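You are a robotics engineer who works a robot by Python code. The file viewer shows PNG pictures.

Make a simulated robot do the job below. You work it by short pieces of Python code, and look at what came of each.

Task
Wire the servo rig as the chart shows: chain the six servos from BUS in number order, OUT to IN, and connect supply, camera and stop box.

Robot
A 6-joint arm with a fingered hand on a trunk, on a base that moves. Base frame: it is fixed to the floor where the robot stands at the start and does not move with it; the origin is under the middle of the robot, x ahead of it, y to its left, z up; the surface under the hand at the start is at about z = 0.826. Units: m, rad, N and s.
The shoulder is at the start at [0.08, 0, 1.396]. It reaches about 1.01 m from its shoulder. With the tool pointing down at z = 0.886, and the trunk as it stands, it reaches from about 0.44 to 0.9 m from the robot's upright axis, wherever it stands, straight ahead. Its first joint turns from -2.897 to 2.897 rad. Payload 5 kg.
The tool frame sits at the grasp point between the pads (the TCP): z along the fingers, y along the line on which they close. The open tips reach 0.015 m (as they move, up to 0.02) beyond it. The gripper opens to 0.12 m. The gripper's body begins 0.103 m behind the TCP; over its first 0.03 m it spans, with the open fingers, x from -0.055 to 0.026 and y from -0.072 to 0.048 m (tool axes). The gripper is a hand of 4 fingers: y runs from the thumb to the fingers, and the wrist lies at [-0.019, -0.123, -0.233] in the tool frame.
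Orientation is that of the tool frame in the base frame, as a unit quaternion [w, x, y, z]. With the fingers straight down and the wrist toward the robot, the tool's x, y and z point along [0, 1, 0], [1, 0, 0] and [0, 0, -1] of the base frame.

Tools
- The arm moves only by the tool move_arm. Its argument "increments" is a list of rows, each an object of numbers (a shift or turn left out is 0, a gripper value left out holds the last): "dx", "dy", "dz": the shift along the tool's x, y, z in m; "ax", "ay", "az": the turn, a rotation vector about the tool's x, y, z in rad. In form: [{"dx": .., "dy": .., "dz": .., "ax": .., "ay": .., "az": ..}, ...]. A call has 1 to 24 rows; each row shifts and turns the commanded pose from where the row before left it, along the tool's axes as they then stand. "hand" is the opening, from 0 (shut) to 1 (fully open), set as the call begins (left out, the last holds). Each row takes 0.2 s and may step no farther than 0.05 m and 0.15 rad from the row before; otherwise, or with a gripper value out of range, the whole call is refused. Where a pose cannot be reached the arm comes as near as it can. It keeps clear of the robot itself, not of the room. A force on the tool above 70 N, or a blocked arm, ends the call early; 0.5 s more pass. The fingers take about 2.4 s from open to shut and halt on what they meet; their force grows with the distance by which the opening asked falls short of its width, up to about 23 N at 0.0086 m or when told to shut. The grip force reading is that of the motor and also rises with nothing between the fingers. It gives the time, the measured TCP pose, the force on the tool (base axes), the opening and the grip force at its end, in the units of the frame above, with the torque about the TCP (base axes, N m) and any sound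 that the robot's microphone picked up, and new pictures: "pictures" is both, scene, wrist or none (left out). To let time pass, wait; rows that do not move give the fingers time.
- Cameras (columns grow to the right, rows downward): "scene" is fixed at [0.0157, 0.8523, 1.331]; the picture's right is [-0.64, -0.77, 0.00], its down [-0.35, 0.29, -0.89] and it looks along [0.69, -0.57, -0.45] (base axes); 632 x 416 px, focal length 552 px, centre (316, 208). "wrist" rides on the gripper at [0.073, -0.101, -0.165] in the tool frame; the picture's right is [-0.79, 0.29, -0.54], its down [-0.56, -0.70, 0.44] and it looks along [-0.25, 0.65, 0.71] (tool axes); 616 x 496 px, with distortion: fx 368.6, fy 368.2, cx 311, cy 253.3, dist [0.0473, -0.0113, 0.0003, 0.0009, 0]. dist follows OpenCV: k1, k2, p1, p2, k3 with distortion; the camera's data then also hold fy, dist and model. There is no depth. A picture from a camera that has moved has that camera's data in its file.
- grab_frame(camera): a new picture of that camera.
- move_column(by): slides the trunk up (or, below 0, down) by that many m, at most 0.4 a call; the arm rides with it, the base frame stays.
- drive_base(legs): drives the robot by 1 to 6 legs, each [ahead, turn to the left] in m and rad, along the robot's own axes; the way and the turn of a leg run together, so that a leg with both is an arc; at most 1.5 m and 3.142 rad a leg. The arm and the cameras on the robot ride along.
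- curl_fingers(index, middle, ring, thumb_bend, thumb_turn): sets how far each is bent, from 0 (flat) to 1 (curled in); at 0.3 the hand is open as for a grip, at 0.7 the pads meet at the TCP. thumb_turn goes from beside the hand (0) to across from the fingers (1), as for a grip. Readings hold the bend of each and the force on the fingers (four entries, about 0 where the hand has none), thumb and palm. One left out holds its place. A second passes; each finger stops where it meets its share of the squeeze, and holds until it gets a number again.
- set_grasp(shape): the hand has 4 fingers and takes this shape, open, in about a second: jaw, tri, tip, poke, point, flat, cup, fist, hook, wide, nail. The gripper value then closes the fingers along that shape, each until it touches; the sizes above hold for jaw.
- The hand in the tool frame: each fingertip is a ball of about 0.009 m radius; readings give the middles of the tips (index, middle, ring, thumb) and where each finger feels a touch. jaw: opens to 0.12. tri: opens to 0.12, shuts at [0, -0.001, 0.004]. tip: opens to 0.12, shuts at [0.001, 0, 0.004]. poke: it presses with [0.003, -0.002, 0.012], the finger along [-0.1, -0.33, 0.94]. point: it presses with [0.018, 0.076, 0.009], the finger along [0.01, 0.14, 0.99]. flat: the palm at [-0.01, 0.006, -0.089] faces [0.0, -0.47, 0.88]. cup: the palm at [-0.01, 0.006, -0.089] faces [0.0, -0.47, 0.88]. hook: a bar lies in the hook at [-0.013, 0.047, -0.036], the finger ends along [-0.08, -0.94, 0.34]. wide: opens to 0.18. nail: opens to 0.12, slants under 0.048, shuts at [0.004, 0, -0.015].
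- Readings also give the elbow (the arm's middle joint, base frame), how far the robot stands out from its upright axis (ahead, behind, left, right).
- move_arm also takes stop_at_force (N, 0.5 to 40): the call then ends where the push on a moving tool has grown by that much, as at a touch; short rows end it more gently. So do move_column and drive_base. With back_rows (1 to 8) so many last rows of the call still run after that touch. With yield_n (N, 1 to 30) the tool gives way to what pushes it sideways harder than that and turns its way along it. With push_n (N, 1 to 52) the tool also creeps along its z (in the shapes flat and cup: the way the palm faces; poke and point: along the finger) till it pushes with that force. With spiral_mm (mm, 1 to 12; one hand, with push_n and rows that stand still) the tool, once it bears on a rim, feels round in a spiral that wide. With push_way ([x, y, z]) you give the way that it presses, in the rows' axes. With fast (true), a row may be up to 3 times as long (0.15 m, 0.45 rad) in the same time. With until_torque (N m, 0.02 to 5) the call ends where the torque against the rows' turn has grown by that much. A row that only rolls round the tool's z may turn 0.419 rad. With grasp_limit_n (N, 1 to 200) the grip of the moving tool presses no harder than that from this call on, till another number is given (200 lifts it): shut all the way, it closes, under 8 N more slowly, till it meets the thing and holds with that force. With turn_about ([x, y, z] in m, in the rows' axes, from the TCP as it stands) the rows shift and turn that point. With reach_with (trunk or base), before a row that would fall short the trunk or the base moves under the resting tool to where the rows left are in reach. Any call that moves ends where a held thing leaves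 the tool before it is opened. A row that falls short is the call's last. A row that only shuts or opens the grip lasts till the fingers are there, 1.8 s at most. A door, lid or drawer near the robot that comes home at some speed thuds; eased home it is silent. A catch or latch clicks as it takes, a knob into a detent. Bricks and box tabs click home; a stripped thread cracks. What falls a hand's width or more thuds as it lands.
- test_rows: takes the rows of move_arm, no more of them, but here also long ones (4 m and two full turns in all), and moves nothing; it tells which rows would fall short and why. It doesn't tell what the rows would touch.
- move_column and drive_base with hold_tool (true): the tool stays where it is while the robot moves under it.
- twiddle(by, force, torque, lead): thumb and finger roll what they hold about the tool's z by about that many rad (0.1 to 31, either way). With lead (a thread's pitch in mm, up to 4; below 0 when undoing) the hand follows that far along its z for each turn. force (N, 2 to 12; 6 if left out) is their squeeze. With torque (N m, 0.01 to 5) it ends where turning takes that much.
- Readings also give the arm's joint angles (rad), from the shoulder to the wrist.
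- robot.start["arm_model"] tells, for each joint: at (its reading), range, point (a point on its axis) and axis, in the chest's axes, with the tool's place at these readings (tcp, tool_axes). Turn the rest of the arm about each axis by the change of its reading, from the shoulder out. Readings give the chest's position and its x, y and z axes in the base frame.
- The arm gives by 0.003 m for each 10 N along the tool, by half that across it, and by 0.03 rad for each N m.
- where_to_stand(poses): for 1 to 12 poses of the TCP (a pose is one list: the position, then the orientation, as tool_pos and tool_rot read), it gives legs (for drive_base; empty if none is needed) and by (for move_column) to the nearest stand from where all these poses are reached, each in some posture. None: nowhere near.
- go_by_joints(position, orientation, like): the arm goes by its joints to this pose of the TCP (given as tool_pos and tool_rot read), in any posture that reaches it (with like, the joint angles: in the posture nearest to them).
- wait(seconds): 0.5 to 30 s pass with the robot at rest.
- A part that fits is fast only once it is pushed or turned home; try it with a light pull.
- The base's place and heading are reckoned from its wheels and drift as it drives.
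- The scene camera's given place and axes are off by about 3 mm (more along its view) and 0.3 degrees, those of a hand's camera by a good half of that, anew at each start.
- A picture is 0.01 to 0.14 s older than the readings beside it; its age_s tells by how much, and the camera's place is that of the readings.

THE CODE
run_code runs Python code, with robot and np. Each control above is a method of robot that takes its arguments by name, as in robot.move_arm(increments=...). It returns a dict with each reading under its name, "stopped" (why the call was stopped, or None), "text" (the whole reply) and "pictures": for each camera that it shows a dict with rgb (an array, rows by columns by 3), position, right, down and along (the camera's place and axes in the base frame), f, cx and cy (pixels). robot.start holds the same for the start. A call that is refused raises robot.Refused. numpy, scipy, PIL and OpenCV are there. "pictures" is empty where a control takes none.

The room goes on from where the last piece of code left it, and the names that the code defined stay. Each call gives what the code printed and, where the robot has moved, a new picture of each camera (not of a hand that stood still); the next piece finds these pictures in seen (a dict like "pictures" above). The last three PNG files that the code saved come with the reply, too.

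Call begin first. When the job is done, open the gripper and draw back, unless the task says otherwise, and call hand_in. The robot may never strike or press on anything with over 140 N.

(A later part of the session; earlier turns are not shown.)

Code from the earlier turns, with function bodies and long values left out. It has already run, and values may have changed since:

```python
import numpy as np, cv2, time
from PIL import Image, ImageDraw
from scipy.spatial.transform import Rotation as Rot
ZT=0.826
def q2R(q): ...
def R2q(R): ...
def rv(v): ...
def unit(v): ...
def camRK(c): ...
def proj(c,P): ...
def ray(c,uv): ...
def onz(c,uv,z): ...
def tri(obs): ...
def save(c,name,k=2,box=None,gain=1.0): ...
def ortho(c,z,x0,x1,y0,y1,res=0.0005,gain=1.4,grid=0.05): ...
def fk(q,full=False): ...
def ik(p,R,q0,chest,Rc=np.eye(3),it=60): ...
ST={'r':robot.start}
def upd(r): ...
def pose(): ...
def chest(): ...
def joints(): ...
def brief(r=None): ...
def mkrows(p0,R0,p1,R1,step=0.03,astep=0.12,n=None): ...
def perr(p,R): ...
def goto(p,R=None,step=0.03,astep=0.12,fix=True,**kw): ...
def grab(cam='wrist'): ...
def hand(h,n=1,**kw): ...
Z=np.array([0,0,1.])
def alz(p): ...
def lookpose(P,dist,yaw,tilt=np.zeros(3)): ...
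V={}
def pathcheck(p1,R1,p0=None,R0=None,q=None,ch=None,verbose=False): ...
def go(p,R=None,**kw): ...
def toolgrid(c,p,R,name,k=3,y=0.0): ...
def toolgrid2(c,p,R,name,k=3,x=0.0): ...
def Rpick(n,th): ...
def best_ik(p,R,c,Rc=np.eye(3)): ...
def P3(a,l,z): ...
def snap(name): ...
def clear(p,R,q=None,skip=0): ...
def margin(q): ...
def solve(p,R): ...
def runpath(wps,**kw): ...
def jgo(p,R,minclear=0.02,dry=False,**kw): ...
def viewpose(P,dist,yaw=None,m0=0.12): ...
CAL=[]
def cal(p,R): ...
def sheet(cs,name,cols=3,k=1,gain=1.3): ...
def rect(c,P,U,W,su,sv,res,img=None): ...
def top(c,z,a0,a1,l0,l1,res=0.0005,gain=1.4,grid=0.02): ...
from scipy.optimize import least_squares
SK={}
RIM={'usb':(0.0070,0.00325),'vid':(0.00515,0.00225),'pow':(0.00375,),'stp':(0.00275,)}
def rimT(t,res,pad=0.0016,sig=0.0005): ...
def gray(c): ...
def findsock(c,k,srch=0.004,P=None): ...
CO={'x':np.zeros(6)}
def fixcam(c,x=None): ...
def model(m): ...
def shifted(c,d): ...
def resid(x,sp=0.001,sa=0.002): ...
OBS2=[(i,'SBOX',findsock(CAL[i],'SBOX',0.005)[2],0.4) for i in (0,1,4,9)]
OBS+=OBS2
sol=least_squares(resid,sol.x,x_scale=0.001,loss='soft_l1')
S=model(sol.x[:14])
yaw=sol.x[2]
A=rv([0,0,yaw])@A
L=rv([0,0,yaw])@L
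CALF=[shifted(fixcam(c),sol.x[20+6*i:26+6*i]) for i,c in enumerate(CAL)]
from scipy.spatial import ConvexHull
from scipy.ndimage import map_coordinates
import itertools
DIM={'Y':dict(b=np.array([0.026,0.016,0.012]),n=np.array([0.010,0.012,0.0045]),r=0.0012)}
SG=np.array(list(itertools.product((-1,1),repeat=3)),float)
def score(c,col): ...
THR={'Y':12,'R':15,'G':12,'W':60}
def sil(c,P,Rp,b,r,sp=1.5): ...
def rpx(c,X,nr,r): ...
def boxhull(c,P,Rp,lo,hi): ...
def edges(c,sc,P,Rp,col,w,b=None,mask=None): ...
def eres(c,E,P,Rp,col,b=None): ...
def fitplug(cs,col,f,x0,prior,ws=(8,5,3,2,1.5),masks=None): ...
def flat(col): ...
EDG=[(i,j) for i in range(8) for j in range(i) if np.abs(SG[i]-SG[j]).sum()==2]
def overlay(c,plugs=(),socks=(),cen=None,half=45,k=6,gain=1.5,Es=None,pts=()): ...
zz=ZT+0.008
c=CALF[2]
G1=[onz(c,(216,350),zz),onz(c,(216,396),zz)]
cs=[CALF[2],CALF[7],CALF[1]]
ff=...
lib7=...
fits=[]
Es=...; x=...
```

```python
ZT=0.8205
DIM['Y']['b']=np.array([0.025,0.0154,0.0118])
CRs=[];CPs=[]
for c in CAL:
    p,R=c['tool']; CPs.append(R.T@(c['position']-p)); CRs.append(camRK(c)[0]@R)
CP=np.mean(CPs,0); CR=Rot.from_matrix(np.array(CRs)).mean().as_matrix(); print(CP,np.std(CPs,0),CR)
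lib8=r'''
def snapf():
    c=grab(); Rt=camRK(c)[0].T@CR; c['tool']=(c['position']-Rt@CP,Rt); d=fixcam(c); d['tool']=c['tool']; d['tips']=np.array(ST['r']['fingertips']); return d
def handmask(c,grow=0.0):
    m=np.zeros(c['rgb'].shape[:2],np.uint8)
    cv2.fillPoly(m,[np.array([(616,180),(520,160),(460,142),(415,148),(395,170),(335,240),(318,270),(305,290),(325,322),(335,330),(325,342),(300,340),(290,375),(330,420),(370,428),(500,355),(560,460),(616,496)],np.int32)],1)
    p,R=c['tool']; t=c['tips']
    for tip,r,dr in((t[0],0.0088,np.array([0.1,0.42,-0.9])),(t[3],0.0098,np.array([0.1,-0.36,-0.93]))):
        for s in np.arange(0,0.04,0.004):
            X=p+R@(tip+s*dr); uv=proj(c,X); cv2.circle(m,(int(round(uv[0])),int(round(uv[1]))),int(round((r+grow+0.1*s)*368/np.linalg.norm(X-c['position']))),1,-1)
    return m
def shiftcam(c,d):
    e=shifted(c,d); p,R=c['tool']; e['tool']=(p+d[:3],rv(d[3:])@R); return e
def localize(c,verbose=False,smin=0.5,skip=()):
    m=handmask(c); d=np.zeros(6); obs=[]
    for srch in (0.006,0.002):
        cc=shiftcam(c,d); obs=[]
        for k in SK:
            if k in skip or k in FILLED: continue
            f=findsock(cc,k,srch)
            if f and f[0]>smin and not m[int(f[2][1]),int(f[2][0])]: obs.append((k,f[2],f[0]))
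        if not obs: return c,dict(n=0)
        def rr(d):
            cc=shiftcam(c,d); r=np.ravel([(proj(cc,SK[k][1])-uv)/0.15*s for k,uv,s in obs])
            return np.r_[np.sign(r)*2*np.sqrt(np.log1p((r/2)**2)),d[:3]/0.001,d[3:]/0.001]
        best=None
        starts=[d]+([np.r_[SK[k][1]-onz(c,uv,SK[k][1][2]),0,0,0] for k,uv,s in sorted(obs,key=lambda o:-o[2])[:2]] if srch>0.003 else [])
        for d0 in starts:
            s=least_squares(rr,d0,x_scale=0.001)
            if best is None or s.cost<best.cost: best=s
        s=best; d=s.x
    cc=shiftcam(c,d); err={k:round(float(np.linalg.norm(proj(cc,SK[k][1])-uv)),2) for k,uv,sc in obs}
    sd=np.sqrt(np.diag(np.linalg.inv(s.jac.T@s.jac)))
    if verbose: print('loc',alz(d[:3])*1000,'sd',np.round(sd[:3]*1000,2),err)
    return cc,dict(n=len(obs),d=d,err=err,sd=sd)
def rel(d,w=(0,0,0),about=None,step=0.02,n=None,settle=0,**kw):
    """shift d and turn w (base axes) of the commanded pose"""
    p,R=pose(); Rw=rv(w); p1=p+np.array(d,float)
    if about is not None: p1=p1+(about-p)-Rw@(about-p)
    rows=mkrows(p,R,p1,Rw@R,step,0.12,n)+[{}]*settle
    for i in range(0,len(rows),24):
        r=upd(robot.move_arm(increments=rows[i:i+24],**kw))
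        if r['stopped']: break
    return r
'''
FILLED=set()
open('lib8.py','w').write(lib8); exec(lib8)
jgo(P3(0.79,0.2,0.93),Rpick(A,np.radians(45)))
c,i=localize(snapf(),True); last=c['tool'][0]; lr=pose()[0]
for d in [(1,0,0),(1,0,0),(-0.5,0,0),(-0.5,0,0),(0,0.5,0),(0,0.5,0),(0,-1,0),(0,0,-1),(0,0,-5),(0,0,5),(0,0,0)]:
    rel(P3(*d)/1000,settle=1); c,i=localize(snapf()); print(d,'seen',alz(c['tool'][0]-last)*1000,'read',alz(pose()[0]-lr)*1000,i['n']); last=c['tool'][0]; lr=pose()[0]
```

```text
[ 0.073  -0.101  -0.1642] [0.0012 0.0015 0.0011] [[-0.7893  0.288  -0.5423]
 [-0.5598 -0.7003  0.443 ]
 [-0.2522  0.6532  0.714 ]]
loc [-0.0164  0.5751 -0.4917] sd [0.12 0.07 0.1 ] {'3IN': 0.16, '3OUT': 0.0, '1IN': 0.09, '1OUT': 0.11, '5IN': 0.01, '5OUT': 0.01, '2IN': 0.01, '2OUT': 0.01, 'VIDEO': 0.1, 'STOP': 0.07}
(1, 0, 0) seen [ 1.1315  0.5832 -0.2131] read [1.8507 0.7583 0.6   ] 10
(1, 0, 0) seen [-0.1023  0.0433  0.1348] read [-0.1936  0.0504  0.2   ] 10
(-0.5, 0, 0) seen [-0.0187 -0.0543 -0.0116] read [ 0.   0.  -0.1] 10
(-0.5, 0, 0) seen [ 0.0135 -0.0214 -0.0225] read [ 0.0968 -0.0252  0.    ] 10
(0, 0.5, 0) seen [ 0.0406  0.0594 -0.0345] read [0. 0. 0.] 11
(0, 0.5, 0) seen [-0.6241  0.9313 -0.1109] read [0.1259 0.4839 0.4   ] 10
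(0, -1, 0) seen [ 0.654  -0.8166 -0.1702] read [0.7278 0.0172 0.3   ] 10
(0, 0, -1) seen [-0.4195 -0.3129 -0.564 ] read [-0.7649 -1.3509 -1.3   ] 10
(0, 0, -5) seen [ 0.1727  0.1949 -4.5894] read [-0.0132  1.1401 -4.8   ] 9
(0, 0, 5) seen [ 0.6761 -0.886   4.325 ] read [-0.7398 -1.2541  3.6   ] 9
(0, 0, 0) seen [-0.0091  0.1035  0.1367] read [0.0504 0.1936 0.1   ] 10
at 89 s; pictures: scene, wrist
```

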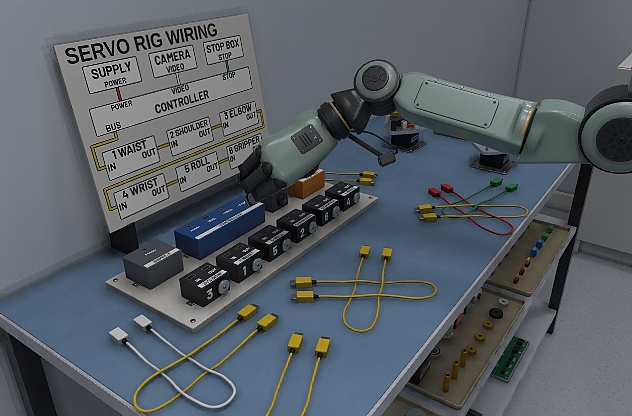

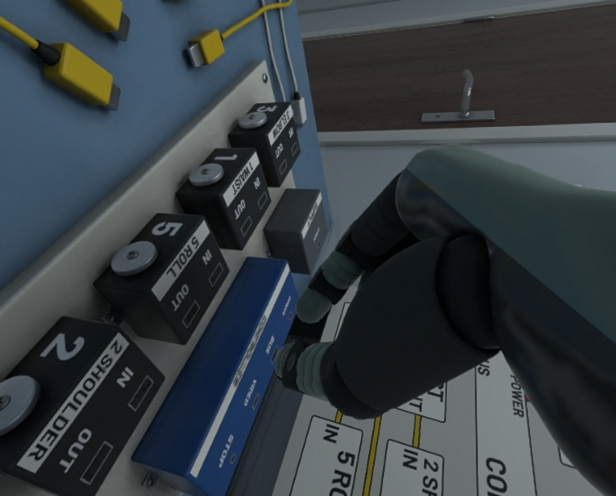

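```python
CP=np.array([0.073,-0.101,-0.1646])
go(pose()[0]+0.03*Z-0.05*A)
p,R=viewpose(P3(0.55,0.10,0.825),0.27); jgo(p,R); c=snapf(); V['mid']=c
top(c,ZT+0.003,0.45,0.73,0.0,0.38,res=0.0003).save('a.png')
```

```text
at 96 s; pictures: scene, wrist, a.png
```

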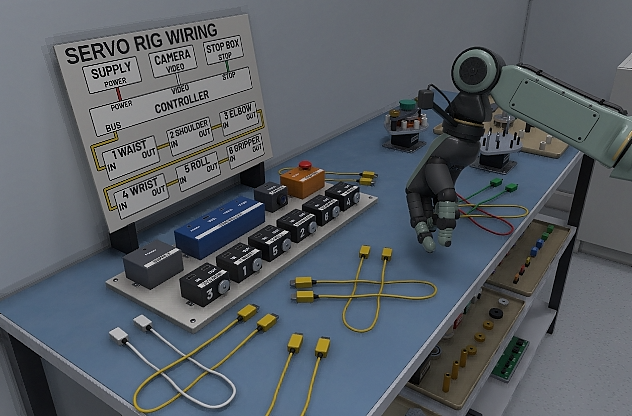

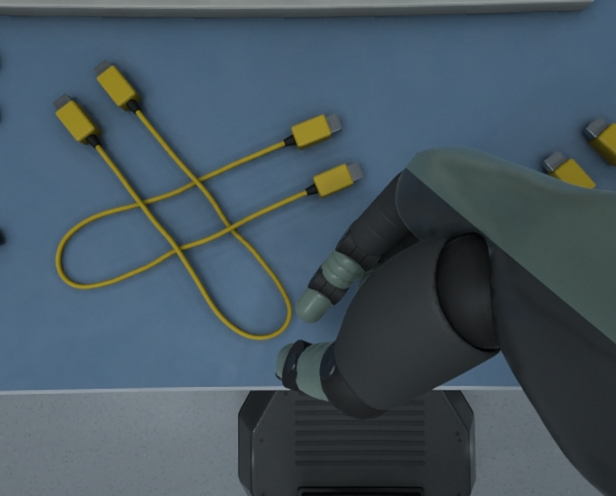

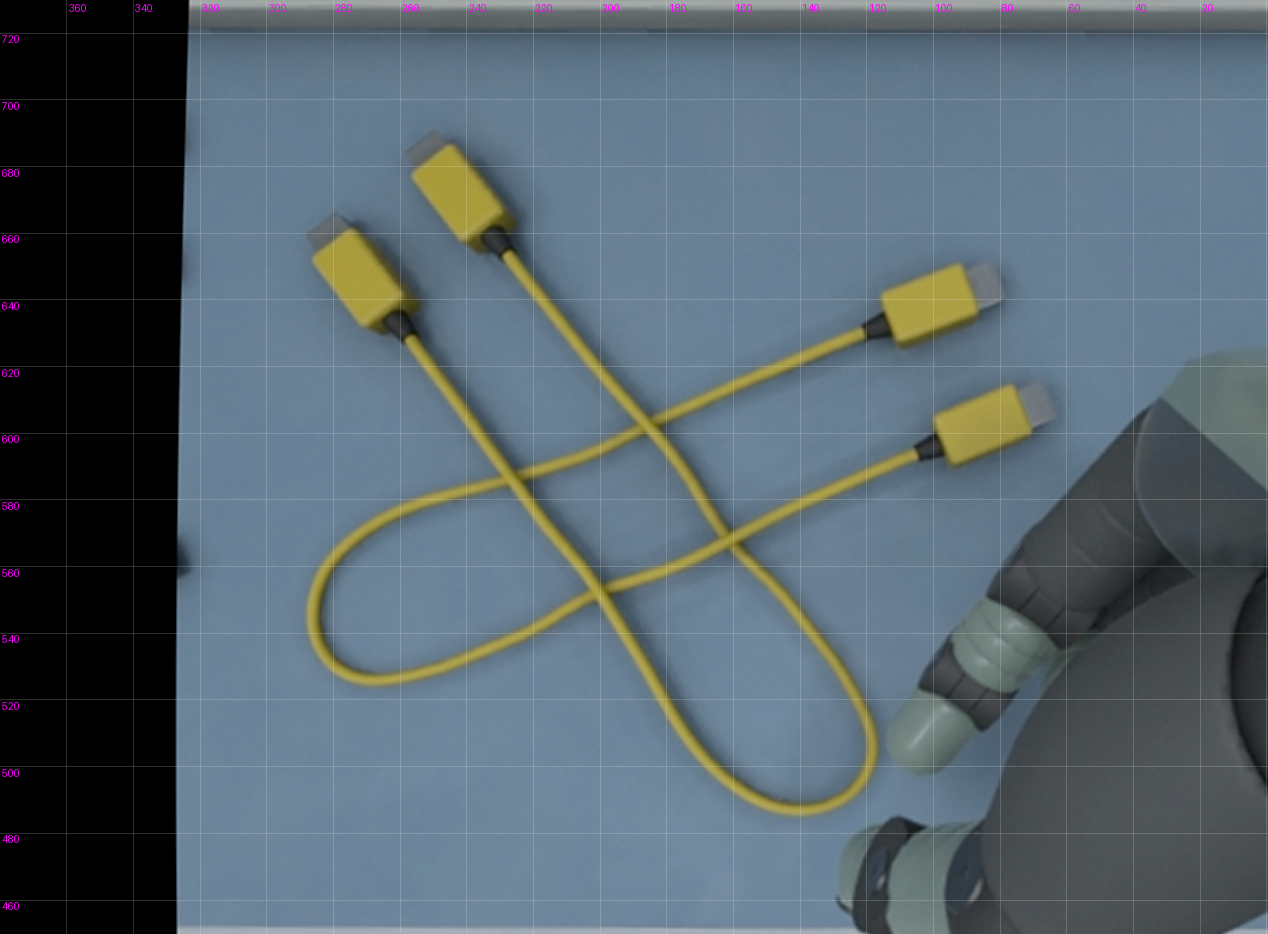

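```python
def plen(c,pts,k=1):
    from scipy.interpolate import splprep,splev
    P=np.array([onz(c,np.array(p)/k,ZT+0.003) for p in pts])[:,:2]
    t,u=splprep(P.T,s=0); Q=np.array(splev(np.linspace(0,1,300),t)).T; return round(np.linalg.norm(np.diff(Q,axis=0),axis=1).sum(),3)
print('Y3',plen(V['mid'],[(97,146),(140,203),(178,250),(215,311),(255,337),(289,312),(270,271),(231,230),(197,181),(136,110)]))
print('Y4',plen(V['mid'],[(285,143),(197,181),(140,203),(85,221),(59,255),(84,287),(135,272),(178,250),(231,230),(308,192)]))
print('Y1',plen(V['p2'],[(217,185),(160,184),(120,183),(62,174),(33,182),(23,200),(35,218),(70,224),(120,224),(217,223)]))
print('Y2',plen(V['p2'],[(206,294),(160,312),(115,332),(60,346),(34,375),(50,398),(100,384),(150,361),(220,329)]))
print('Y6',plen(V['r2'],[(591,562),(555,470),(522,395),(487,315),(464,235),(502,193),(558,235),(582,315),(610,410),(654,512),(672,560)],2))
print('Y5',plen(V['r1'],[(266,421),(355,527),(420,595),(480,677),(545,711),(598,668),(570,608),(480,505),(410,440),(340,366)],2))
```

```text
Y3 0.406
Y4 0.4
Y1 0.398
Y2 0.396
Y6 0.411
Y5 0.402
at 96 s; pictures: none, as the robot has not moved
```

```python
lib9=r'''
BALL=np.array([0.0005,0.0,0.0046])
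def findflat(c,col,a,l,deg,free=False,ws=(10,6,3,2)):
    """deg: nose direction, measured from A toward L"""
    P=P3(a,l,0); yaw=np.arctan2(A[1],A[0])+np.radians(deg)
    x,info=fitplug([c],col,flat(col),[P[0],P[1],yaw,0],lambda x:[x[3]/0.0004,(x[2]-yaw)/0.3],ws=ws,masks=[handmask(c,0.001)])
    P,Rp=flat(col)(x); return P,Rp,info
def pdesc(P,Rp): return 'A %.4f L %.4f z %.4f deg %.1f'%(*alz(P),np.degrees(np.arctan2(Rp[:,0]@L,Rp[:,0]@A)))
def grasppose(P,Rp,col,th,back):
    n=unit([Rp[0,0],Rp[1,0],0]); R=Rpick(n,th); B=P-n*back; B[2]=ZT+0.0098
    return B-R@BALL,R,n
def pregrasp(P,Rp,col,th=np.radians(45),back=0.0025,op=0.18,mc=0.012):
    g,R,n=grasppose(P,Rp,col,th,back)
    if abs(ST.get('op',0)-op)>0.001: upd(robot.move_arm(increments=[{}],hand=op)); ST['op']=op
    jgo(g-0.045*n+0.075*Z,R,minclear=mc); goto(g-0.045*n+0.03*Z,R); upd(robot.wait(seconds=0.5))
    c=snapf(); a=alz(P); P2,Rp2,info=findflat(c,col,a[0],a[1],np.degrees(np.arctan2(n@L,n@A)))
    print('pre',pdesc(P2,Rp2),info['n'],round(info['med'],2),round(info['inl'],2))
    return c,P2,Rp2,info
def tipspts(c): return [c['tool'][0]+c['tool'][1]@c['tips'][i] for i in (0,3)]
'''
open('lib9.py','w').write(lib9); exec(lib9)
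P,Rp,info=findflat(V['mid'],'Y',0.645,0.271,38); print(pdesc(P,Rp),info['n'],info['med'],info['inl'])
g,R,n=grasppose(P,Rp,'Y',np.radians(45),0.0025); print(solve(g,R))
c,P2,Rp2,info=pregrasp(P,Rp,'Y'); brief(); print(ST['r']['fingertips'])
overlay(c,[(P2,Rp2,'Y')],Es=info['Es'][0],half=80,k=5,pts=tipspts(c),cen=(260,330)).save('a.png')
```

```text
A 0.6442 L 0.2684 z 0.8262 deg 38.0 69 0.21296338756271116 0.7428571428571429
(0.4763341691351761, array([-0.1706,  0.1731,  0.    ,  1.309 ,  0.9722, -1.3064, -2.5256]))
pre A 0.6427 L 0.2670 z 0.8263 deg 37.5 29 0.06 1.0
t 106.1 p [0.5242, 0.3819, 0.8631] F [-0.1, -1.1, 0.5] M [0.01, -0.01, -0.03] w 0.0207 gf 0.1 ff [0.1, 0.0, 0.0, 0.0, 0.1, 0.0] q [-0.115, 0.061, 0.0, 1.531, 0.963, -1.414, -2.466]
[[0.0017, 0.0202, 0.0049], [-0.0117, -0.0037, -0.0553], [-0.0334, -0.0071, -0.0656], [0.0001, -0.0211, 0.0036]]
at 106 s; pictures: scene, wrist, a.png
```

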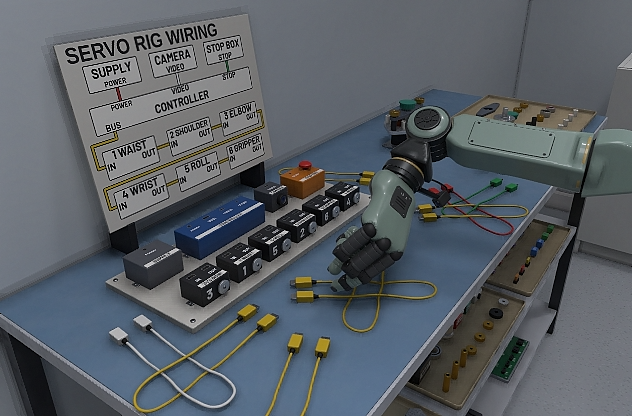

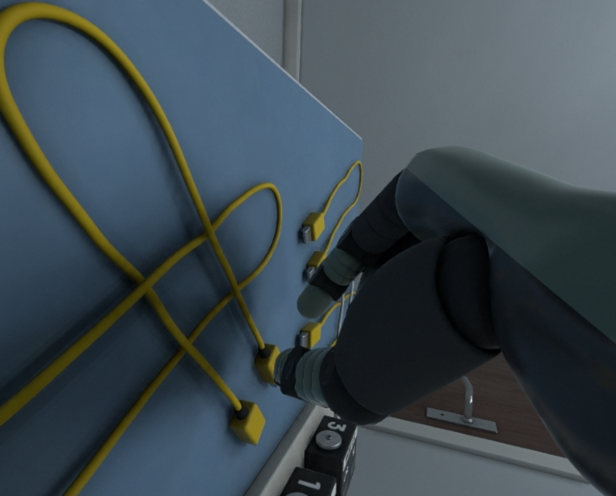

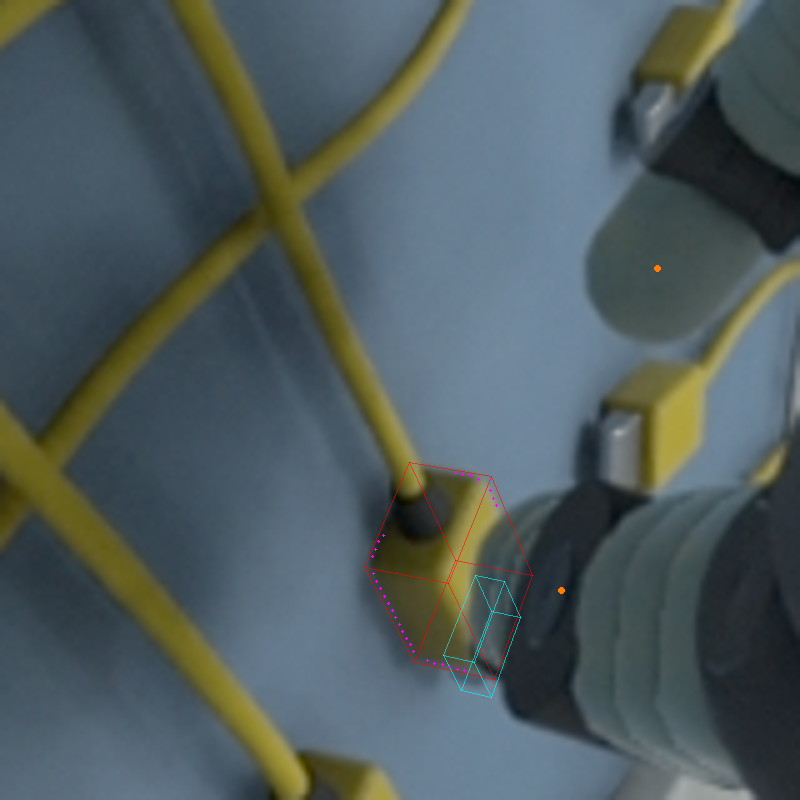

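```python
lib9=lib9.replace("R=Rpick(n,th)","R=Rpk(n,th)")+r'''
def Rpk(n,th):
    n=unit([n[0],n[1],0]); z=-Z*np.cos(th)+n*np.sin(th); y=-np.cross(Z,n); return np.array([np.cross(y,z),y,z]).T
def hd(deg): return np.cos(np.radians(deg))*A+np.sin(np.radians(deg))*L
'''
open('lib9.py','w').write(lib9); exec(lib9)
for a,l in [(0.62,0.35),(0.62,0.15),(0.62,-0.1)]:
    print(a,l,'th45',[(d,round(solve(P3(a,l,0.835),Rpk(hd(d),np.radians(45)))[0],2)) for d in range(-90,240,30)])
    print(a,l,'th0 ',[(d,round(solve(P3(a,l,0.835),Rpk(hd(d),0))[0],2)) for d in range(-90,240,30)])
go(pose()[0]+0.06*Z)
c,P2,Rp2,info=pregrasp(P,Rp,'Y'); brief(); print(ST['r']['fingertips'])
overlay(c,[(P2,Rp2,'Y')],Es=info['Es'][0],half=80,k=5,pts=tipspts(c),cen=(260,330)).save('a.png')
```

```text
0.62 0.35 th45 [(-90, np.float64(-0.14)), (-60, np.float64(-0.12)), (-30, np.float64(-0.06)), (0, np.float64(-0.02)), (30, 0.42), (60, 1.04), (90, 1.15), (120, 1.03), (150, np.float64(-0.0)), (180, np.float64(-0.08)), (210, np.float64(-0.15))]
0.62 0.35 th0  [(-90, np.float64(-0.05)), (-60, np.float64(-0.06)), (-30, np.float64(-0.05)), (0, np.float64(-0.02)), (30, 0.36), (60, 0.56), (90, 0.83), (120, 1.01), (150, 0.93), (180, 0.71), (210, 0.53)]
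0.62 0.15 th45 [(-90, np.float64(-0.07)), (-60, np.float64(-0.03)), (-30, np.float64(-0.04)), (0, 0.28), (30, 0.71), (60, 0.89), (90, 1.04), (120, 0.66), (150, 0.44), (180, np.float64(-0.05)), (210, np.float64(-0.08))]
0.62 0.15 th0  [(-90, 0.04), (-60, 0.0), (-30, 0.0), (0, 0.12), (30, 0.35), (60, 0.66), (90, 0.83), (120, 0.85), (150, 0.7), (180, 0.43), (210, 0.22)]
0.62 -0.1 th45 [(-90, np.float64(-0.02)), (-60, np.float64(-0.03)), (-30, 0.28), (0, 0.7), (30, 0.87), (60, 1.01), (90, 0.64), (120, 0.4), (150, np.float64(-0.05)), (180, np.float64(-0.08)), (210, np.float64(-0.07))]
0.62 -0.1 th0  [(-90, np.float64(-0.02)), (-60, np.float64(-0.01)), (-30, 0.1), (0, 0.34), (30, 0.65), (60, 0.8), (90, 0.82), (120, 0.69), (150, 0.42), (180, 0.2), (210, 0.06)]
Traceback (most recent call last):
  File "code27", line 12, in <module>
    c,P2,Rp2,info=pregrasp(P,Rp,'Y'); brief(); print(ST['r']['fingertips'])
                  ~~~~~~~~^^^^^^^^^^
RuntimeError: clearance (-0.016087349521657128, (0, 0), 0.56)
at 107 s; pictures: scene, wrist
```

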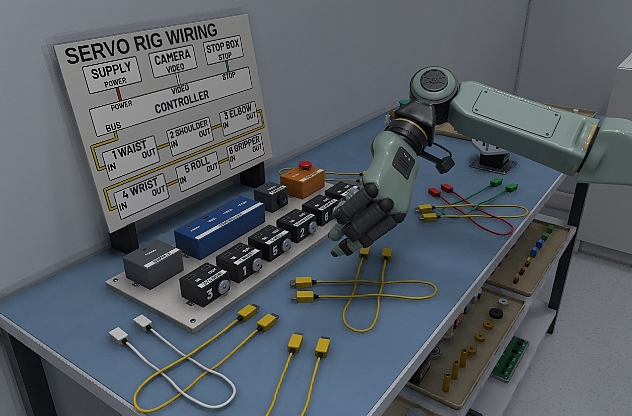

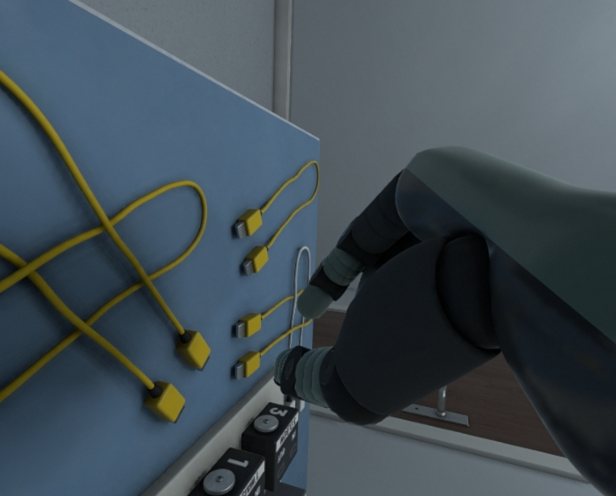

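```python
lib10=r'''
def decomp(R):
    n=unit(np.cross(Z,R[:,1])); h=np.degrees(np.arctan2(n@L,n@A)); h=(h+80)%360-80
    th=np.arctan2(R[:,2]@n,-R[2,2]); return h,th,Rot.from_matrix(Rpk(hd(h),th).T@R).as_rotvec()
def plan(p,R,p0=None,R0=None,q0=None,minclear=0.02,bumps=(0,0.03,0.06),skip=0):
    if p0 is None: p0,R0=pose(); q0=joints()
    p=np.array(p,float); c,Rc=chest(); h0,t0,w0=decomp(R0); h1,t1,w1=decomp(R); best=None
    n=int(max(1,np.ceil(np.linalg.norm(p-p0)/0.025),np.ceil(np.hypot(np.radians(h1-h0),t1-t0)/0.1),np.ceil(np.linalg.norm(w1-w0)/0.1)))
    mc=min(minclear,clear(p0,R0,q0,skip)[0]-0.002,clear(p,R,None,skip)[0]-0.002)
    for b in bumps:
        for g in (1,2,0.5):
            q=q0.copy(); wps=[]; mm=9; cl=(9,)
            for i in range(1,n+1):
                s=i/n; pp=p0+(p-p0)*s+Z*b*np.sin(np.pi*s); sg=s**g if g>=1 else 1-(1-s)**(1/g)
                RR=Rpk(hd(h0+(h1-h0)*s),t0+(t1-t0)*sg)@rv(w0+(w1-w0)*s)
                qn,e=ik(pp,RR,q,c,Rc); m=margin(qn) if e<5e-4 and np.abs(qn-q).max()<0.6 else -e-0.001
                q=qn; mm=min(mm,m); cl=min(cl,clear(pp,RR,q,skip)); wps.append((pp,RR))
                if mm<0: break
            ok=mm>0.03 and cl[0]>=mc
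            if ok: return wps,mm,cl
            if best is None or mm>best[0]: best=(mm,cl,b,g,q)
    raise RuntimeError('no path %s'%(best,))
def hgo(p,R,minclear=0.02,bumps=(0,0.03,0.06),skip=0,**kw):
    wps,mm,cl=plan(p,R,minclear=minclear,bumps=bumps,skip=skip)
    r=runpath(wps,**kw); e,a=perr(p,R)
    if np.linalg.norm(e)>0.006 or np.linalg.norm(a)>0.03: print('hgo err',e,a)
    return r
def RI(phi=45): return Rpk(hd(180),-np.radians(phi))
'''
open('lib10.py','w').write(lib10); exec(lib10)
lib9=lib9.replace("jgo(g-0.045*n+0.075*Z,R,minclear=mc)","hgo(g-0.045*n+0.075*Z,R,minclear=mc)"); open('lib9.py','w').write(lib9); exec(lib9)
print(decomp(pose()[1]))
c,P2,Rp2,info=pregrasp(P,Rp,'Y'); brief(); print(ST['r']['fingertips'])
overlay(c,[(P2,Rp2,'Y')],Es=info['Es'][0],half=80,k=5,pts=tipspts(c),cen=(260,330)).save('a.png')
```

```text
(np.float64(217.93320104530244), np.float64(-0.7887448710818188), array([-0.0017,  0.    ,  0.0018]))
pre A 0.6427 L 0.2685 z 0.8259 deg 36.8 67 0.19 1.0
t 116.3 p [0.5261, 0.3811, 0.8651] F [0.1, 0.0, -0.2] M [0.02, -0.03, -0.01] w 0.0207 gf 0.1 ff [0.0, 0.0, 0.0, 0.0, 0.0, 0.0] q [-0.773, -0.138, 0.0, 1.672, -0.876, -1.031, 2.224]
[[0.0017, 0.0202, 0.0049], [-0.0117, -0.0037, -0.0553], [-0.0334, -0.0071, -0.0656], [0.0001, -0.0211, 0.0036]]
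at 116 s; pictures: scene, wrist, a.png
```

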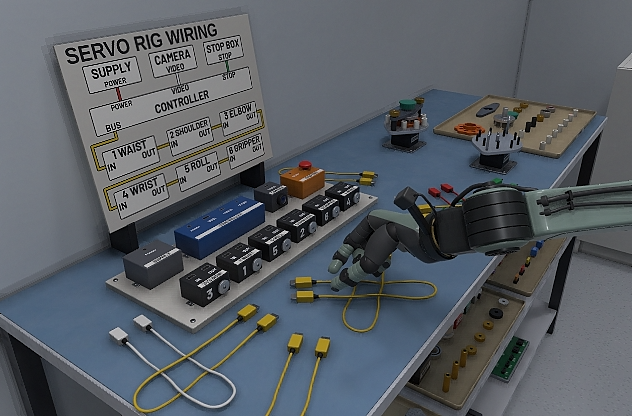

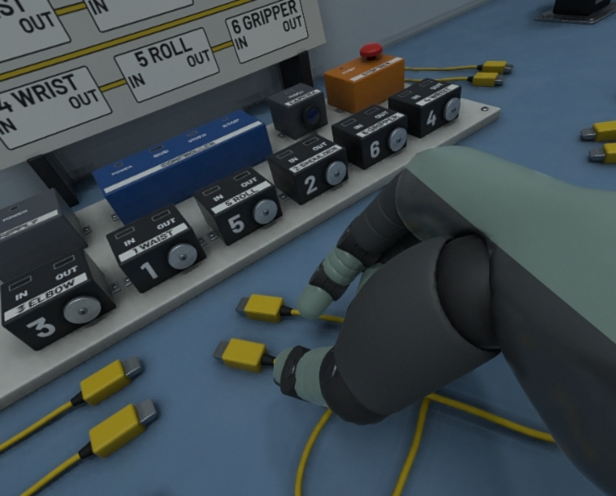

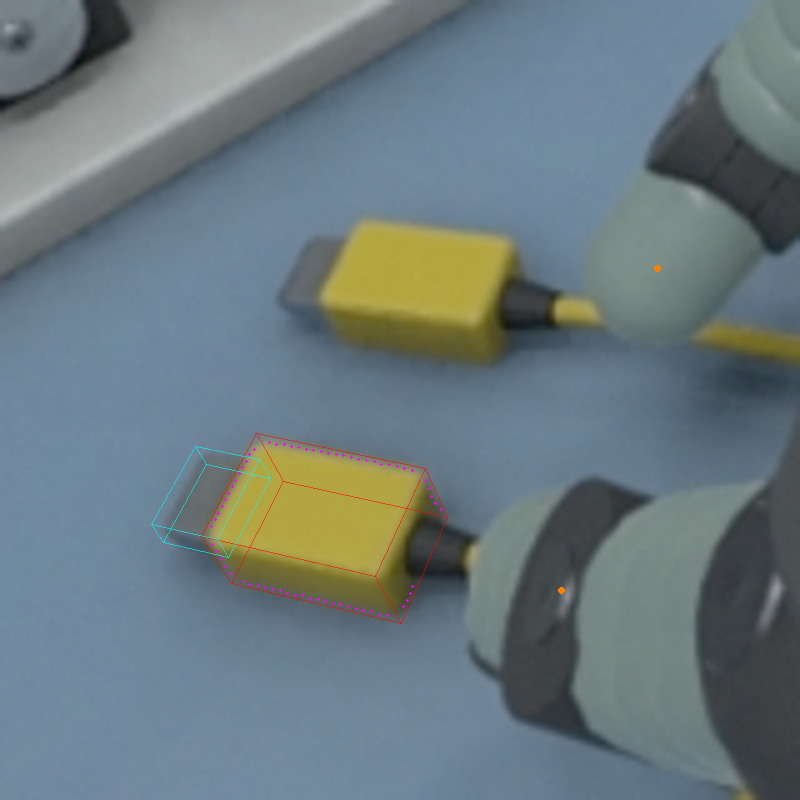

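```python
lib11=r'''
def force(): 
    r=ST['r']; return np.array(r.get('mean force',r['contact_force']))
def still(t=0.5):
    r=upd(robot.wait(seconds=t)); return np.array(r.get('mean force',r['contact_force']))
def torel(c,g,R,**kw):
    p,R0=c['tool']; return rel(g-p,Rot.from_matrix(R@R0.T).as_rotvec(),**kw)
def slow(d,step=0.001,f=2.0,**kw):
    d=np.array(d,float); n=int(np.ceil(np.linalg.norm(d)/step)); return rel(d,n=n,stop_at_force=f,**kw)
'''
open('lib11.py','w').write(lib11); exec(lib11)
g,R,n=grasppose(P2,Rp2,'Y',np.radians(45),0.0025)
torel(c,g+0.016*Z,R,settle=1); c=snapf(); a=alz(P2); P3_,Rp3,info=findflat(c,'Y',a[0],a[1],37,ws=(4,2)); print(pdesc(P3_,Rp3),info['n'],info['med'])
g,R,n=grasppose(P3_,Rp3,'Y',np.radians(45),0.0025); print('off',(g-c['tool'][0])@np.array([n,np.cross(Z,n),Z]).T*1000)
torel(c,g+0.006*Z,R,settle=1); brief()
r=slow(-0.012*Z,0.001,1.5); brief(); print(r['text'][:1200]); print(still(), ST['r']['finger forces'], ST['r']['tool_pos'], ST['r']['fingertips'])
c2=snapf()
sheet([overlay(c,[(P3_,Rp3,'Y')],Es=info['Es'][0],half=70,k=5,pts=tipspts(c),cen=(290,330)),overlay(c2,[(P3_,Rp3,'Y')],half=70,k=5,pts=tipspts(c2),cen=(290,330))],'a.png',cols=2)
```

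```text
A 0.6430 L 0.2686 z 0.8264 deg 37.5 35 0.09471407530596712
off [  0.3569  -1.4623 -17.4689]
t 117.9 p [0.5499, 0.4164, 0.8397] F [-0.5, 0.4, 0.3] M [0.01, 0.0, -0.01] w 0.0207 gf 0.1 ff [0.0, 0.0, 0.0, 0.1, 0.0, 0.1] q [-0.773, -0.017, 0.0, 1.47, -0.927, -0.986, 2.316]
STOPPED: stopped in row 7: the force on the tool changed by as much as was asked; the commanded pose now lies on the row's line, as far along as the tool got
t 119.8 p [0.5505, 0.4158, 0.8352] F [-0.1, -0.4, 0.9] M [0.0, 0.04, 0.06] w 0.0209 gf 0.0 ff [0.0, 0.0, 0.0, 0.1, 0.3, 0.0] q [-0.773, -0.016, 0.0, 1.454, -0.934, -0.979, 2.33]
time: 119.8
tool_pos: [0.5505, 0.4158, 0.8352]
tool_rot: [-0.168, 0.83, 0.404, 0.345]
contact_force: [-0.1, -0.4, 0.9]
moment: [0.0, 0.04, 0.06]
gripper_width: 0.0209
gripper_force: 0.0
shape: tip
bend: [0.62, 0.93, 0.95, 0.63, 1.0]
finger forces: [0.0, 0.0, 0.0, 0.1, 0.3, 0.0]
fingertips: [[0.0017, 0.0202, 0.0049], [-0.0117, -0.0037, -0.0553], [-0.0334, -0.0071, -0.0656], [-0.0009, -0.0212, 0.0035]]
joint angles: [-0.773, -0.016, 0.0, 1.454, -0.934, -0.979, 2.33]
elbow: [0.1701, 0.0666, 1.0691]
joints allow a turn about the tool's z of: [1.571, -0.873]
trunk travel left (down, up): [-0.756, 0.084]
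robot x, y, heading: [0.0775, 0.0211, 0.252]
stands out: [0.587, 0.296, 0.338, 0.338]
chest position: [0.0769, 0.0209, 1.4753]
chest axes: [[0.968, 0.251, 0.0001], [-0.251, 0.968, 0.0], [-0.0001, 0.0, 1.0]]
stopped in row 7: the force on the tool changed by as much as was asked; the commanded pose now lies on the row's line, as far along as the tool got
[-0.24 -0.1   0.4 ] [0.1, 0.0, 0.0, 0.1, 0.4, 0.0] [0.5505, 0.4158, 0.8352] [[0.0017, 0.0202, 0.0049], [-0.0117, -0.0037, -0.0553], [-0.0334, -0.0071, -0.0656], [-0.0009, -0.0212, 0.0035]]
at 120 s; pictures: scene, wrist, a.png
```

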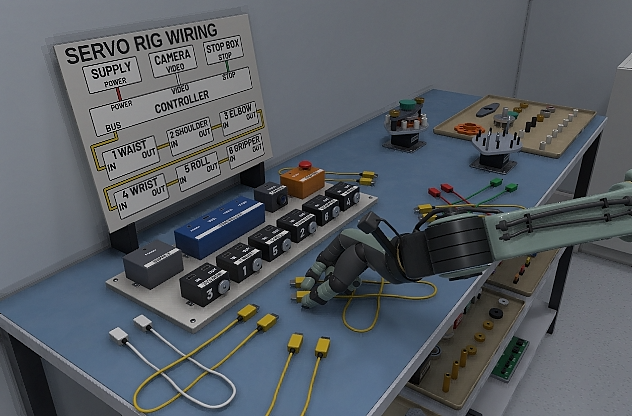

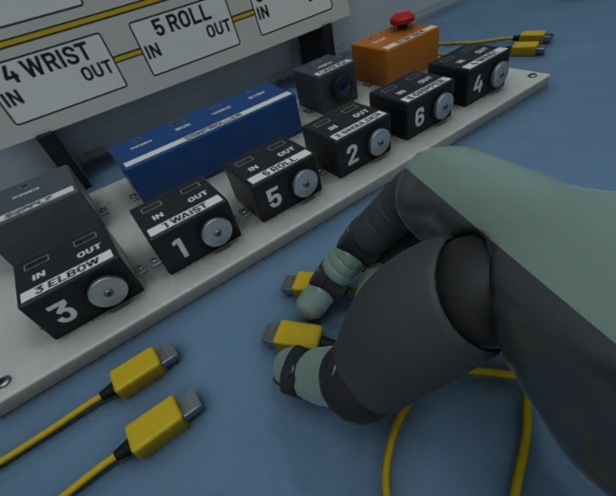

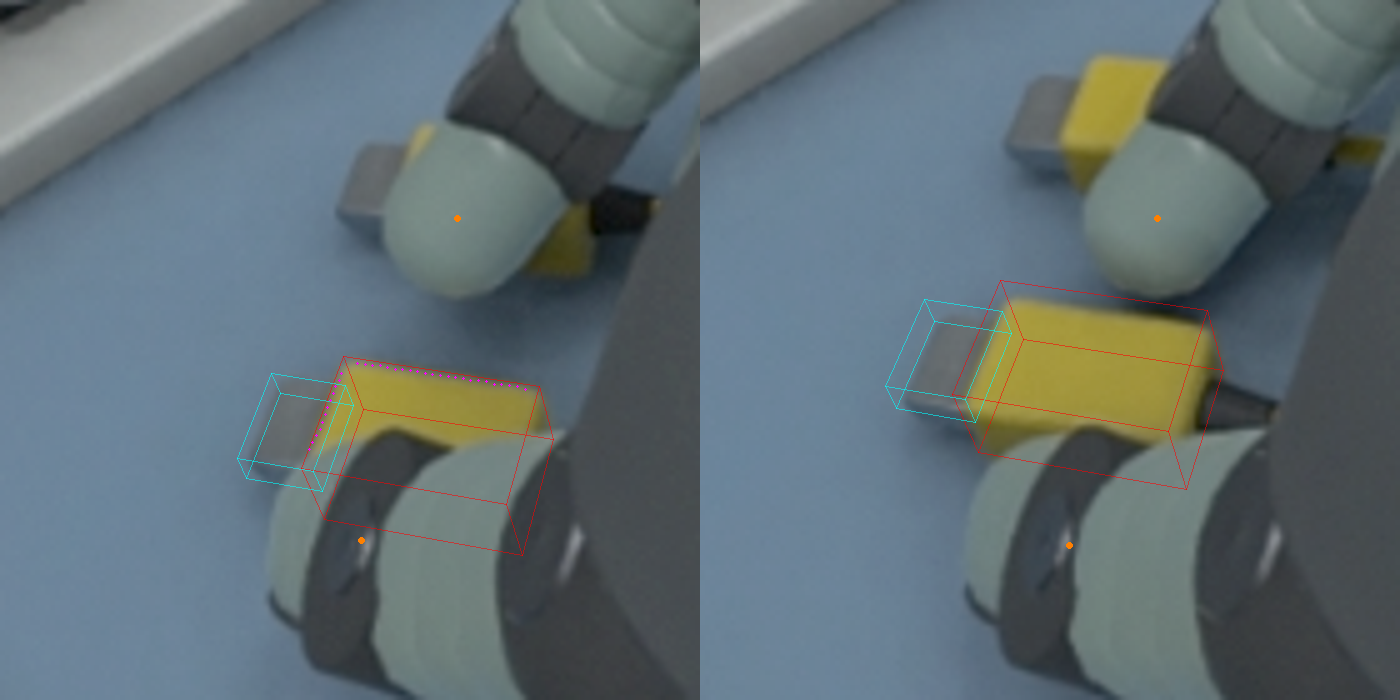

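```python
cl,i=localize(c2,True); print('true tool z',cl['tool'][0])
rel(-0.001*Z,settle=1); print(still(),ST['r']['finger forces'],ST['r']['tool_pos'])
r=upd(robot.move_arm(increments=[{}],hand=0.0)); ST['op']=0; brief(); print(r['fingertips'])
print(still(),ST['r']['finger forces'],ST['r']['gripper_width'],ST['r']['fingertips']); print([l for l in ST['r']['text'].split('\n') if 'touch' in l])
c3=snapf()
rel(0.024*Z,step=0.006); brief(); print(still(),ST['r']['fingertips'])
c4=snapf()
sheet([overlay(c3,half=70,k=5,pts=tipspts(c3),cen=(290,330)),overlay(c4,half=70,k=5,pts=tipspts(c4),cen=(290,330))],'a.png',cols=2)
```

```text
loc [ 0.3095 -0.6393  2.0219] sd [0.2  0.15 0.18] {'3IN': 0.11, '3OUT': 0.06, '1IN': 0.09, '1OUT': 0.06, '5IN': 0.13, '5OUT': 0.0, '2IN': 0.12, '2OUT': 0.18}
true tool z [0.5512 0.4157 0.8343]
[ 0.22 -0.44  2.13] [0.0, 0.1, 0.0, 0.0, 2.2, 0.0] [0.5503, 0.4157, 0.8348]
t 122.9 p [0.5507, 0.4157, 0.8356] F [-0.1, -0.8, 3.6] M [0.03, -0.01, 0.0] w 0.011 gf 17.4 ff [12.5, 0.1, 0.1, 0.0, 11.4, 0.1] q [-0.773, -0.016, 0.0, 1.454, -0.935, -0.977, 2.332]
[[0.0025, 0.0132, 0.0053], [-0.0115, -0.0042, -0.062], [-0.0331, -0.0077, -0.0699], [-0.0012, -0.0157, 0.0032]]
[ 0.52 -0.19  3.64] [19.9, 0.0, 0.0, 0.0, 18.9, 0.0] 0.0112 [[0.0025, 0.0132, 0.0053], [-0.0117, -0.0025, -0.0695], [-0.0336, -0.0058, -0.0771], [0.0009, -0.0144, 0.0027]]
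['touch: [[0.0021, 0.0063, 0.0047], -, -, [-0.001, -0.0095, 0.0044]]']
STOPPED: stopped in row 5: the held thing left the tool; the commanded pose is now the measured one
t 125.2 p [0.55, 0.4163, 0.8484] F [-0.4, 0.7, 0.8] M [0.01, 0.01, -0.02] w 0.0 gf 15.7 ff [0.0, 0.0, 0.0, 0.0, 0.0, 0.0] q [-0.773, -0.023, 0.0, 1.504, -0.913, -1.005, 2.29]
[ 0.24 -0.2   0.26] [[0.0032, 0.0052, 0.0045], [-0.0118, -0.0047, -0.0625], [-0.0328, -0.0079, -0.0711], [-0.0012, -0.0074, 0.0037]]
at 126 s; pictures: scene, wrist, a.png
```

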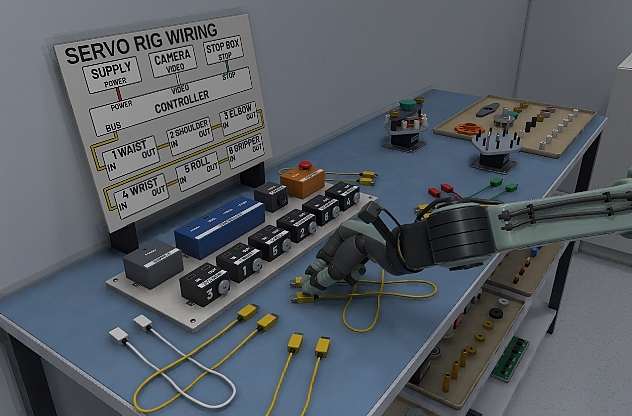

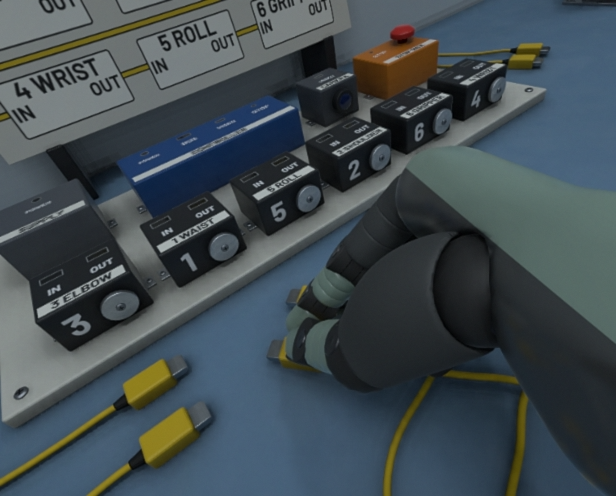

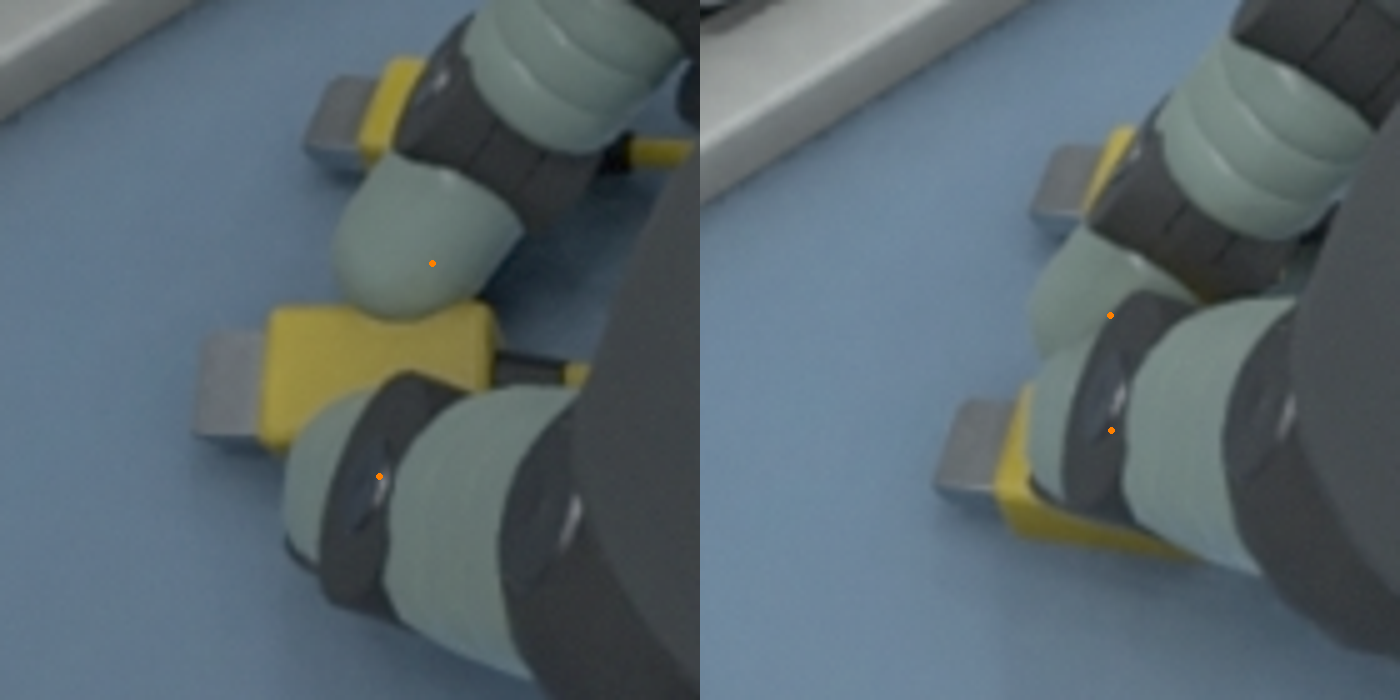

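```python
lib12=r'''
def setop(op,lim=None):
    kw={} if lim is None else dict(grasp_limit_n=lim)
    r=upd(robot.move_arm(increments=[{}],hand=op,**kw)); ST['op']=op; return r
def touchtxt(): return [l for l in ST['r']['text'].split('\n') if l.startswith('touch')]
def hs(tag=''):
    F=still(); r=ST['r']; print(tag,'z %.4f'%r['tool_pos'][2],'F',alz(F).round(1),'ff',[r['finger forces'][i] for i in (0,1,2,4)],'w',r['gripper_width'],'tips',r['fingertips'][0],r['fingertips'][3],touchtxt())
def hv(c,pl=(),Es=None,half=55,k=5): return overlay(c,pl,half=half,k=k,pts=tipspts(c),cen=(285,330),Es=Es)
'''
open('lib12.py','w').write(lib12); exec(lib12)
rel(0.01*Z); setop(0.18)
c,P2,Rp2,info=pregrasp(P2,Rp2,'Y')
g,R,n=grasppose(P2,Rp2,'Y',np.radians(45),0.0025)
# roll about the nose direction so the index goes lower
w=Rot.from_rotvec(n*np.radians(3)).as_matrix(); print((w@R)[:,1])
R=w@R
torel(c,g+0.016*Z,R,settle=1); c=snapf(); a=alz(P2); P3_,Rp3,info=findflat(c,'Y',a[0],a[1],np.degrees(np.arctan2(n@L,n@A)),ws=(4,2)); print(pdesc(P3_,Rp3),info['n'],info['med'])
g,_,n=grasppose(P3_,Rp3,'Y',np.radians(45),0.0025)
torel(c,g+0.005*Z,R,settle=1)
r=slow(-0.010*Z,0.001,2); hs('touch'); rel(-0.0015*Z,settle=1); hs('press'); c2=snapf()
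setop(0,7); hs('shut'); hs('shut'); c3=snapf()
sheet([hv(c2),hv(c3)],'a.png',cols=2)
```

```text
pre A 0.6424 L 0.2704 z 0.8260 deg 40.6 67 0.14 1.0
[ 0.8198 -0.5702 -0.0523]
A 0.6420 L 0.2696 z 0.8264 deg 40.9 33 0.07067765419509732
STOPPED: stopped in row 6: the force on the tool changed by as much as was asked; the commanded pose now lies on the row's line, as far along as the tool got
touch z 0.8342 F [ 0.1 -0.6  0.4] ff [1.1, 0.0, 0.1, 0.1] w 0.0195 tips [0.0011, 0.0189, 0.0044] [-0.0004, -0.0206, 0.0039] ['touch: [[-0.0063, 0.0199, 0.0142], -, -, -]']
press z 0.8339 F [-0.2 -0.3  1.2] ff [1.5, 0.1, 0.1, 0.0] w 0.0215 tips [0.0016, 0.0179, 0.0039] [0.0, -0.0157, 0.0037] ['touch: [[-0.0053, 0.0172, 0.014], -, -, -]']
shut z 0.8338 F [-0.2  0.   1.5] ff [3.6, 0.0, 0.0, 2.5] w 0.0174 tips [0.0017, 0.0181, 0.0038] [0.0015, -0.0139, 0.0021] ['touch: [[-0.001, 0.0136, 0.0082], -, -, [-0.0003, -0.0066, 0.0044]]']
shut z 0.8339 F [ 0.3 -0.4  2. ] ff [5.9, 0.1, 0.0, 4.2] w 0.0157 tips [0.0015, 0.0174, 0.0047] [0.0015, -0.0139, 0.0021] ['touch: [[-0.0003, 0.0122, 0.0068], -, -, [-0.0003, -0.0067, 0.0041]]']
at 140 s; pictures: scene, wrist, a.png
```

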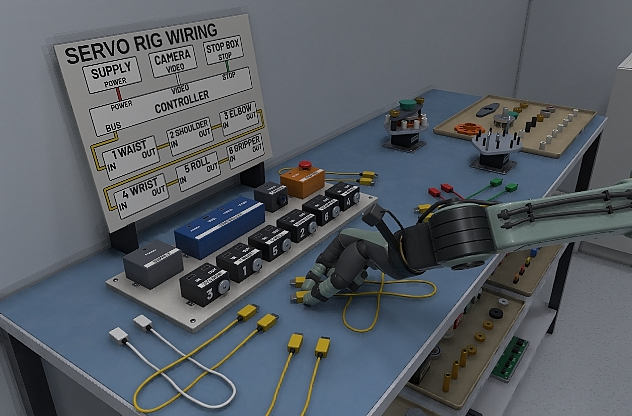

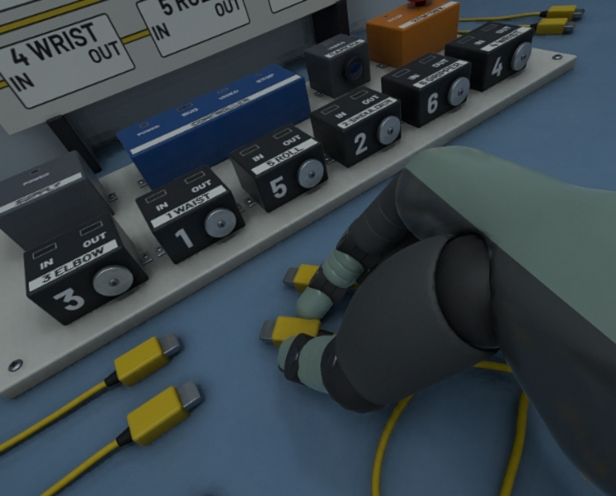

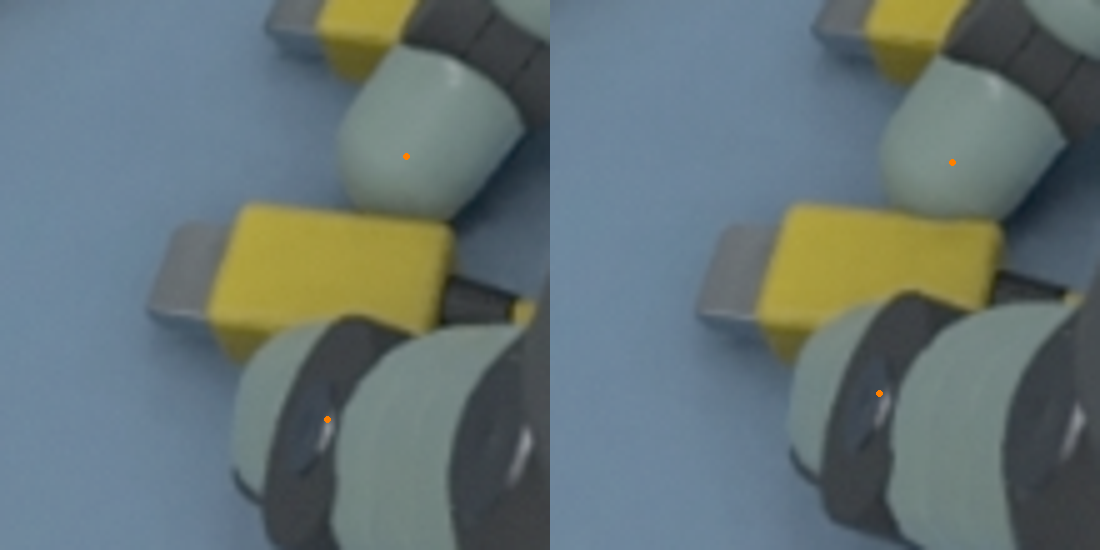

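```python
hs('shut'); rel(0.004*Z,step=0.002); hs('up4'); c4=snapf()
r=rel(0.012*Z,step=0.004); hs('up16'); hs(); c5=snapf()
sheet([hv(c4),hv(c5)],'a.png',cols=2)
```

```text
shut z 0.8339 F [-0.2 -0.3  2.6] ff [7.1, 0.0, 0.1, 6.0] w 0.0157 tips [0.0018, 0.0173, 0.0041] [0.001, -0.0125, 0.003] ['touch: [[-0.0007, 0.0122, 0.0061], -, -, [0.0002, -0.0062, 0.0032]]']
up4 z 0.8366 F [ 0.3 -0.2 -0. ] ff [2.8, 0.0, 0.0, 2.8] w 0.0125 tips [0.002, 0.0177, 0.0047] [0.0004, -0.0143, 0.0042] ['touch: [[0.0009, 0.0093, 0.0051], -, -, [-0.0007, -0.0054, 0.0055]]']
up16 z 0.8494 F [ 0.1 -0.  -0.1] ff [2.8, 0.0, 0.1, 2.8] w 0.0125 tips [0.002, 0.0177, 0.0047] [0.0004, -0.0143, 0.0042] ['touch: [[0.001, 0.0101, 0.0048], -, -, [-0.0003, -0.0057, 0.005]]']
 z 0.8494 F [ 0.1  0.2 -0.2] ff [2.8, 0.1, 0.0, 2.8] w 0.0125 tips [0.002, 0.0177, 0.0047] [0.0004, -0.0143, 0.0042] ['touch: [[0.0013, 0.01, 0.0049], -, -, [-0.0004, -0.0062, 0.0049]]']
at 144 s; pictures: scene, wrist, a.png
```

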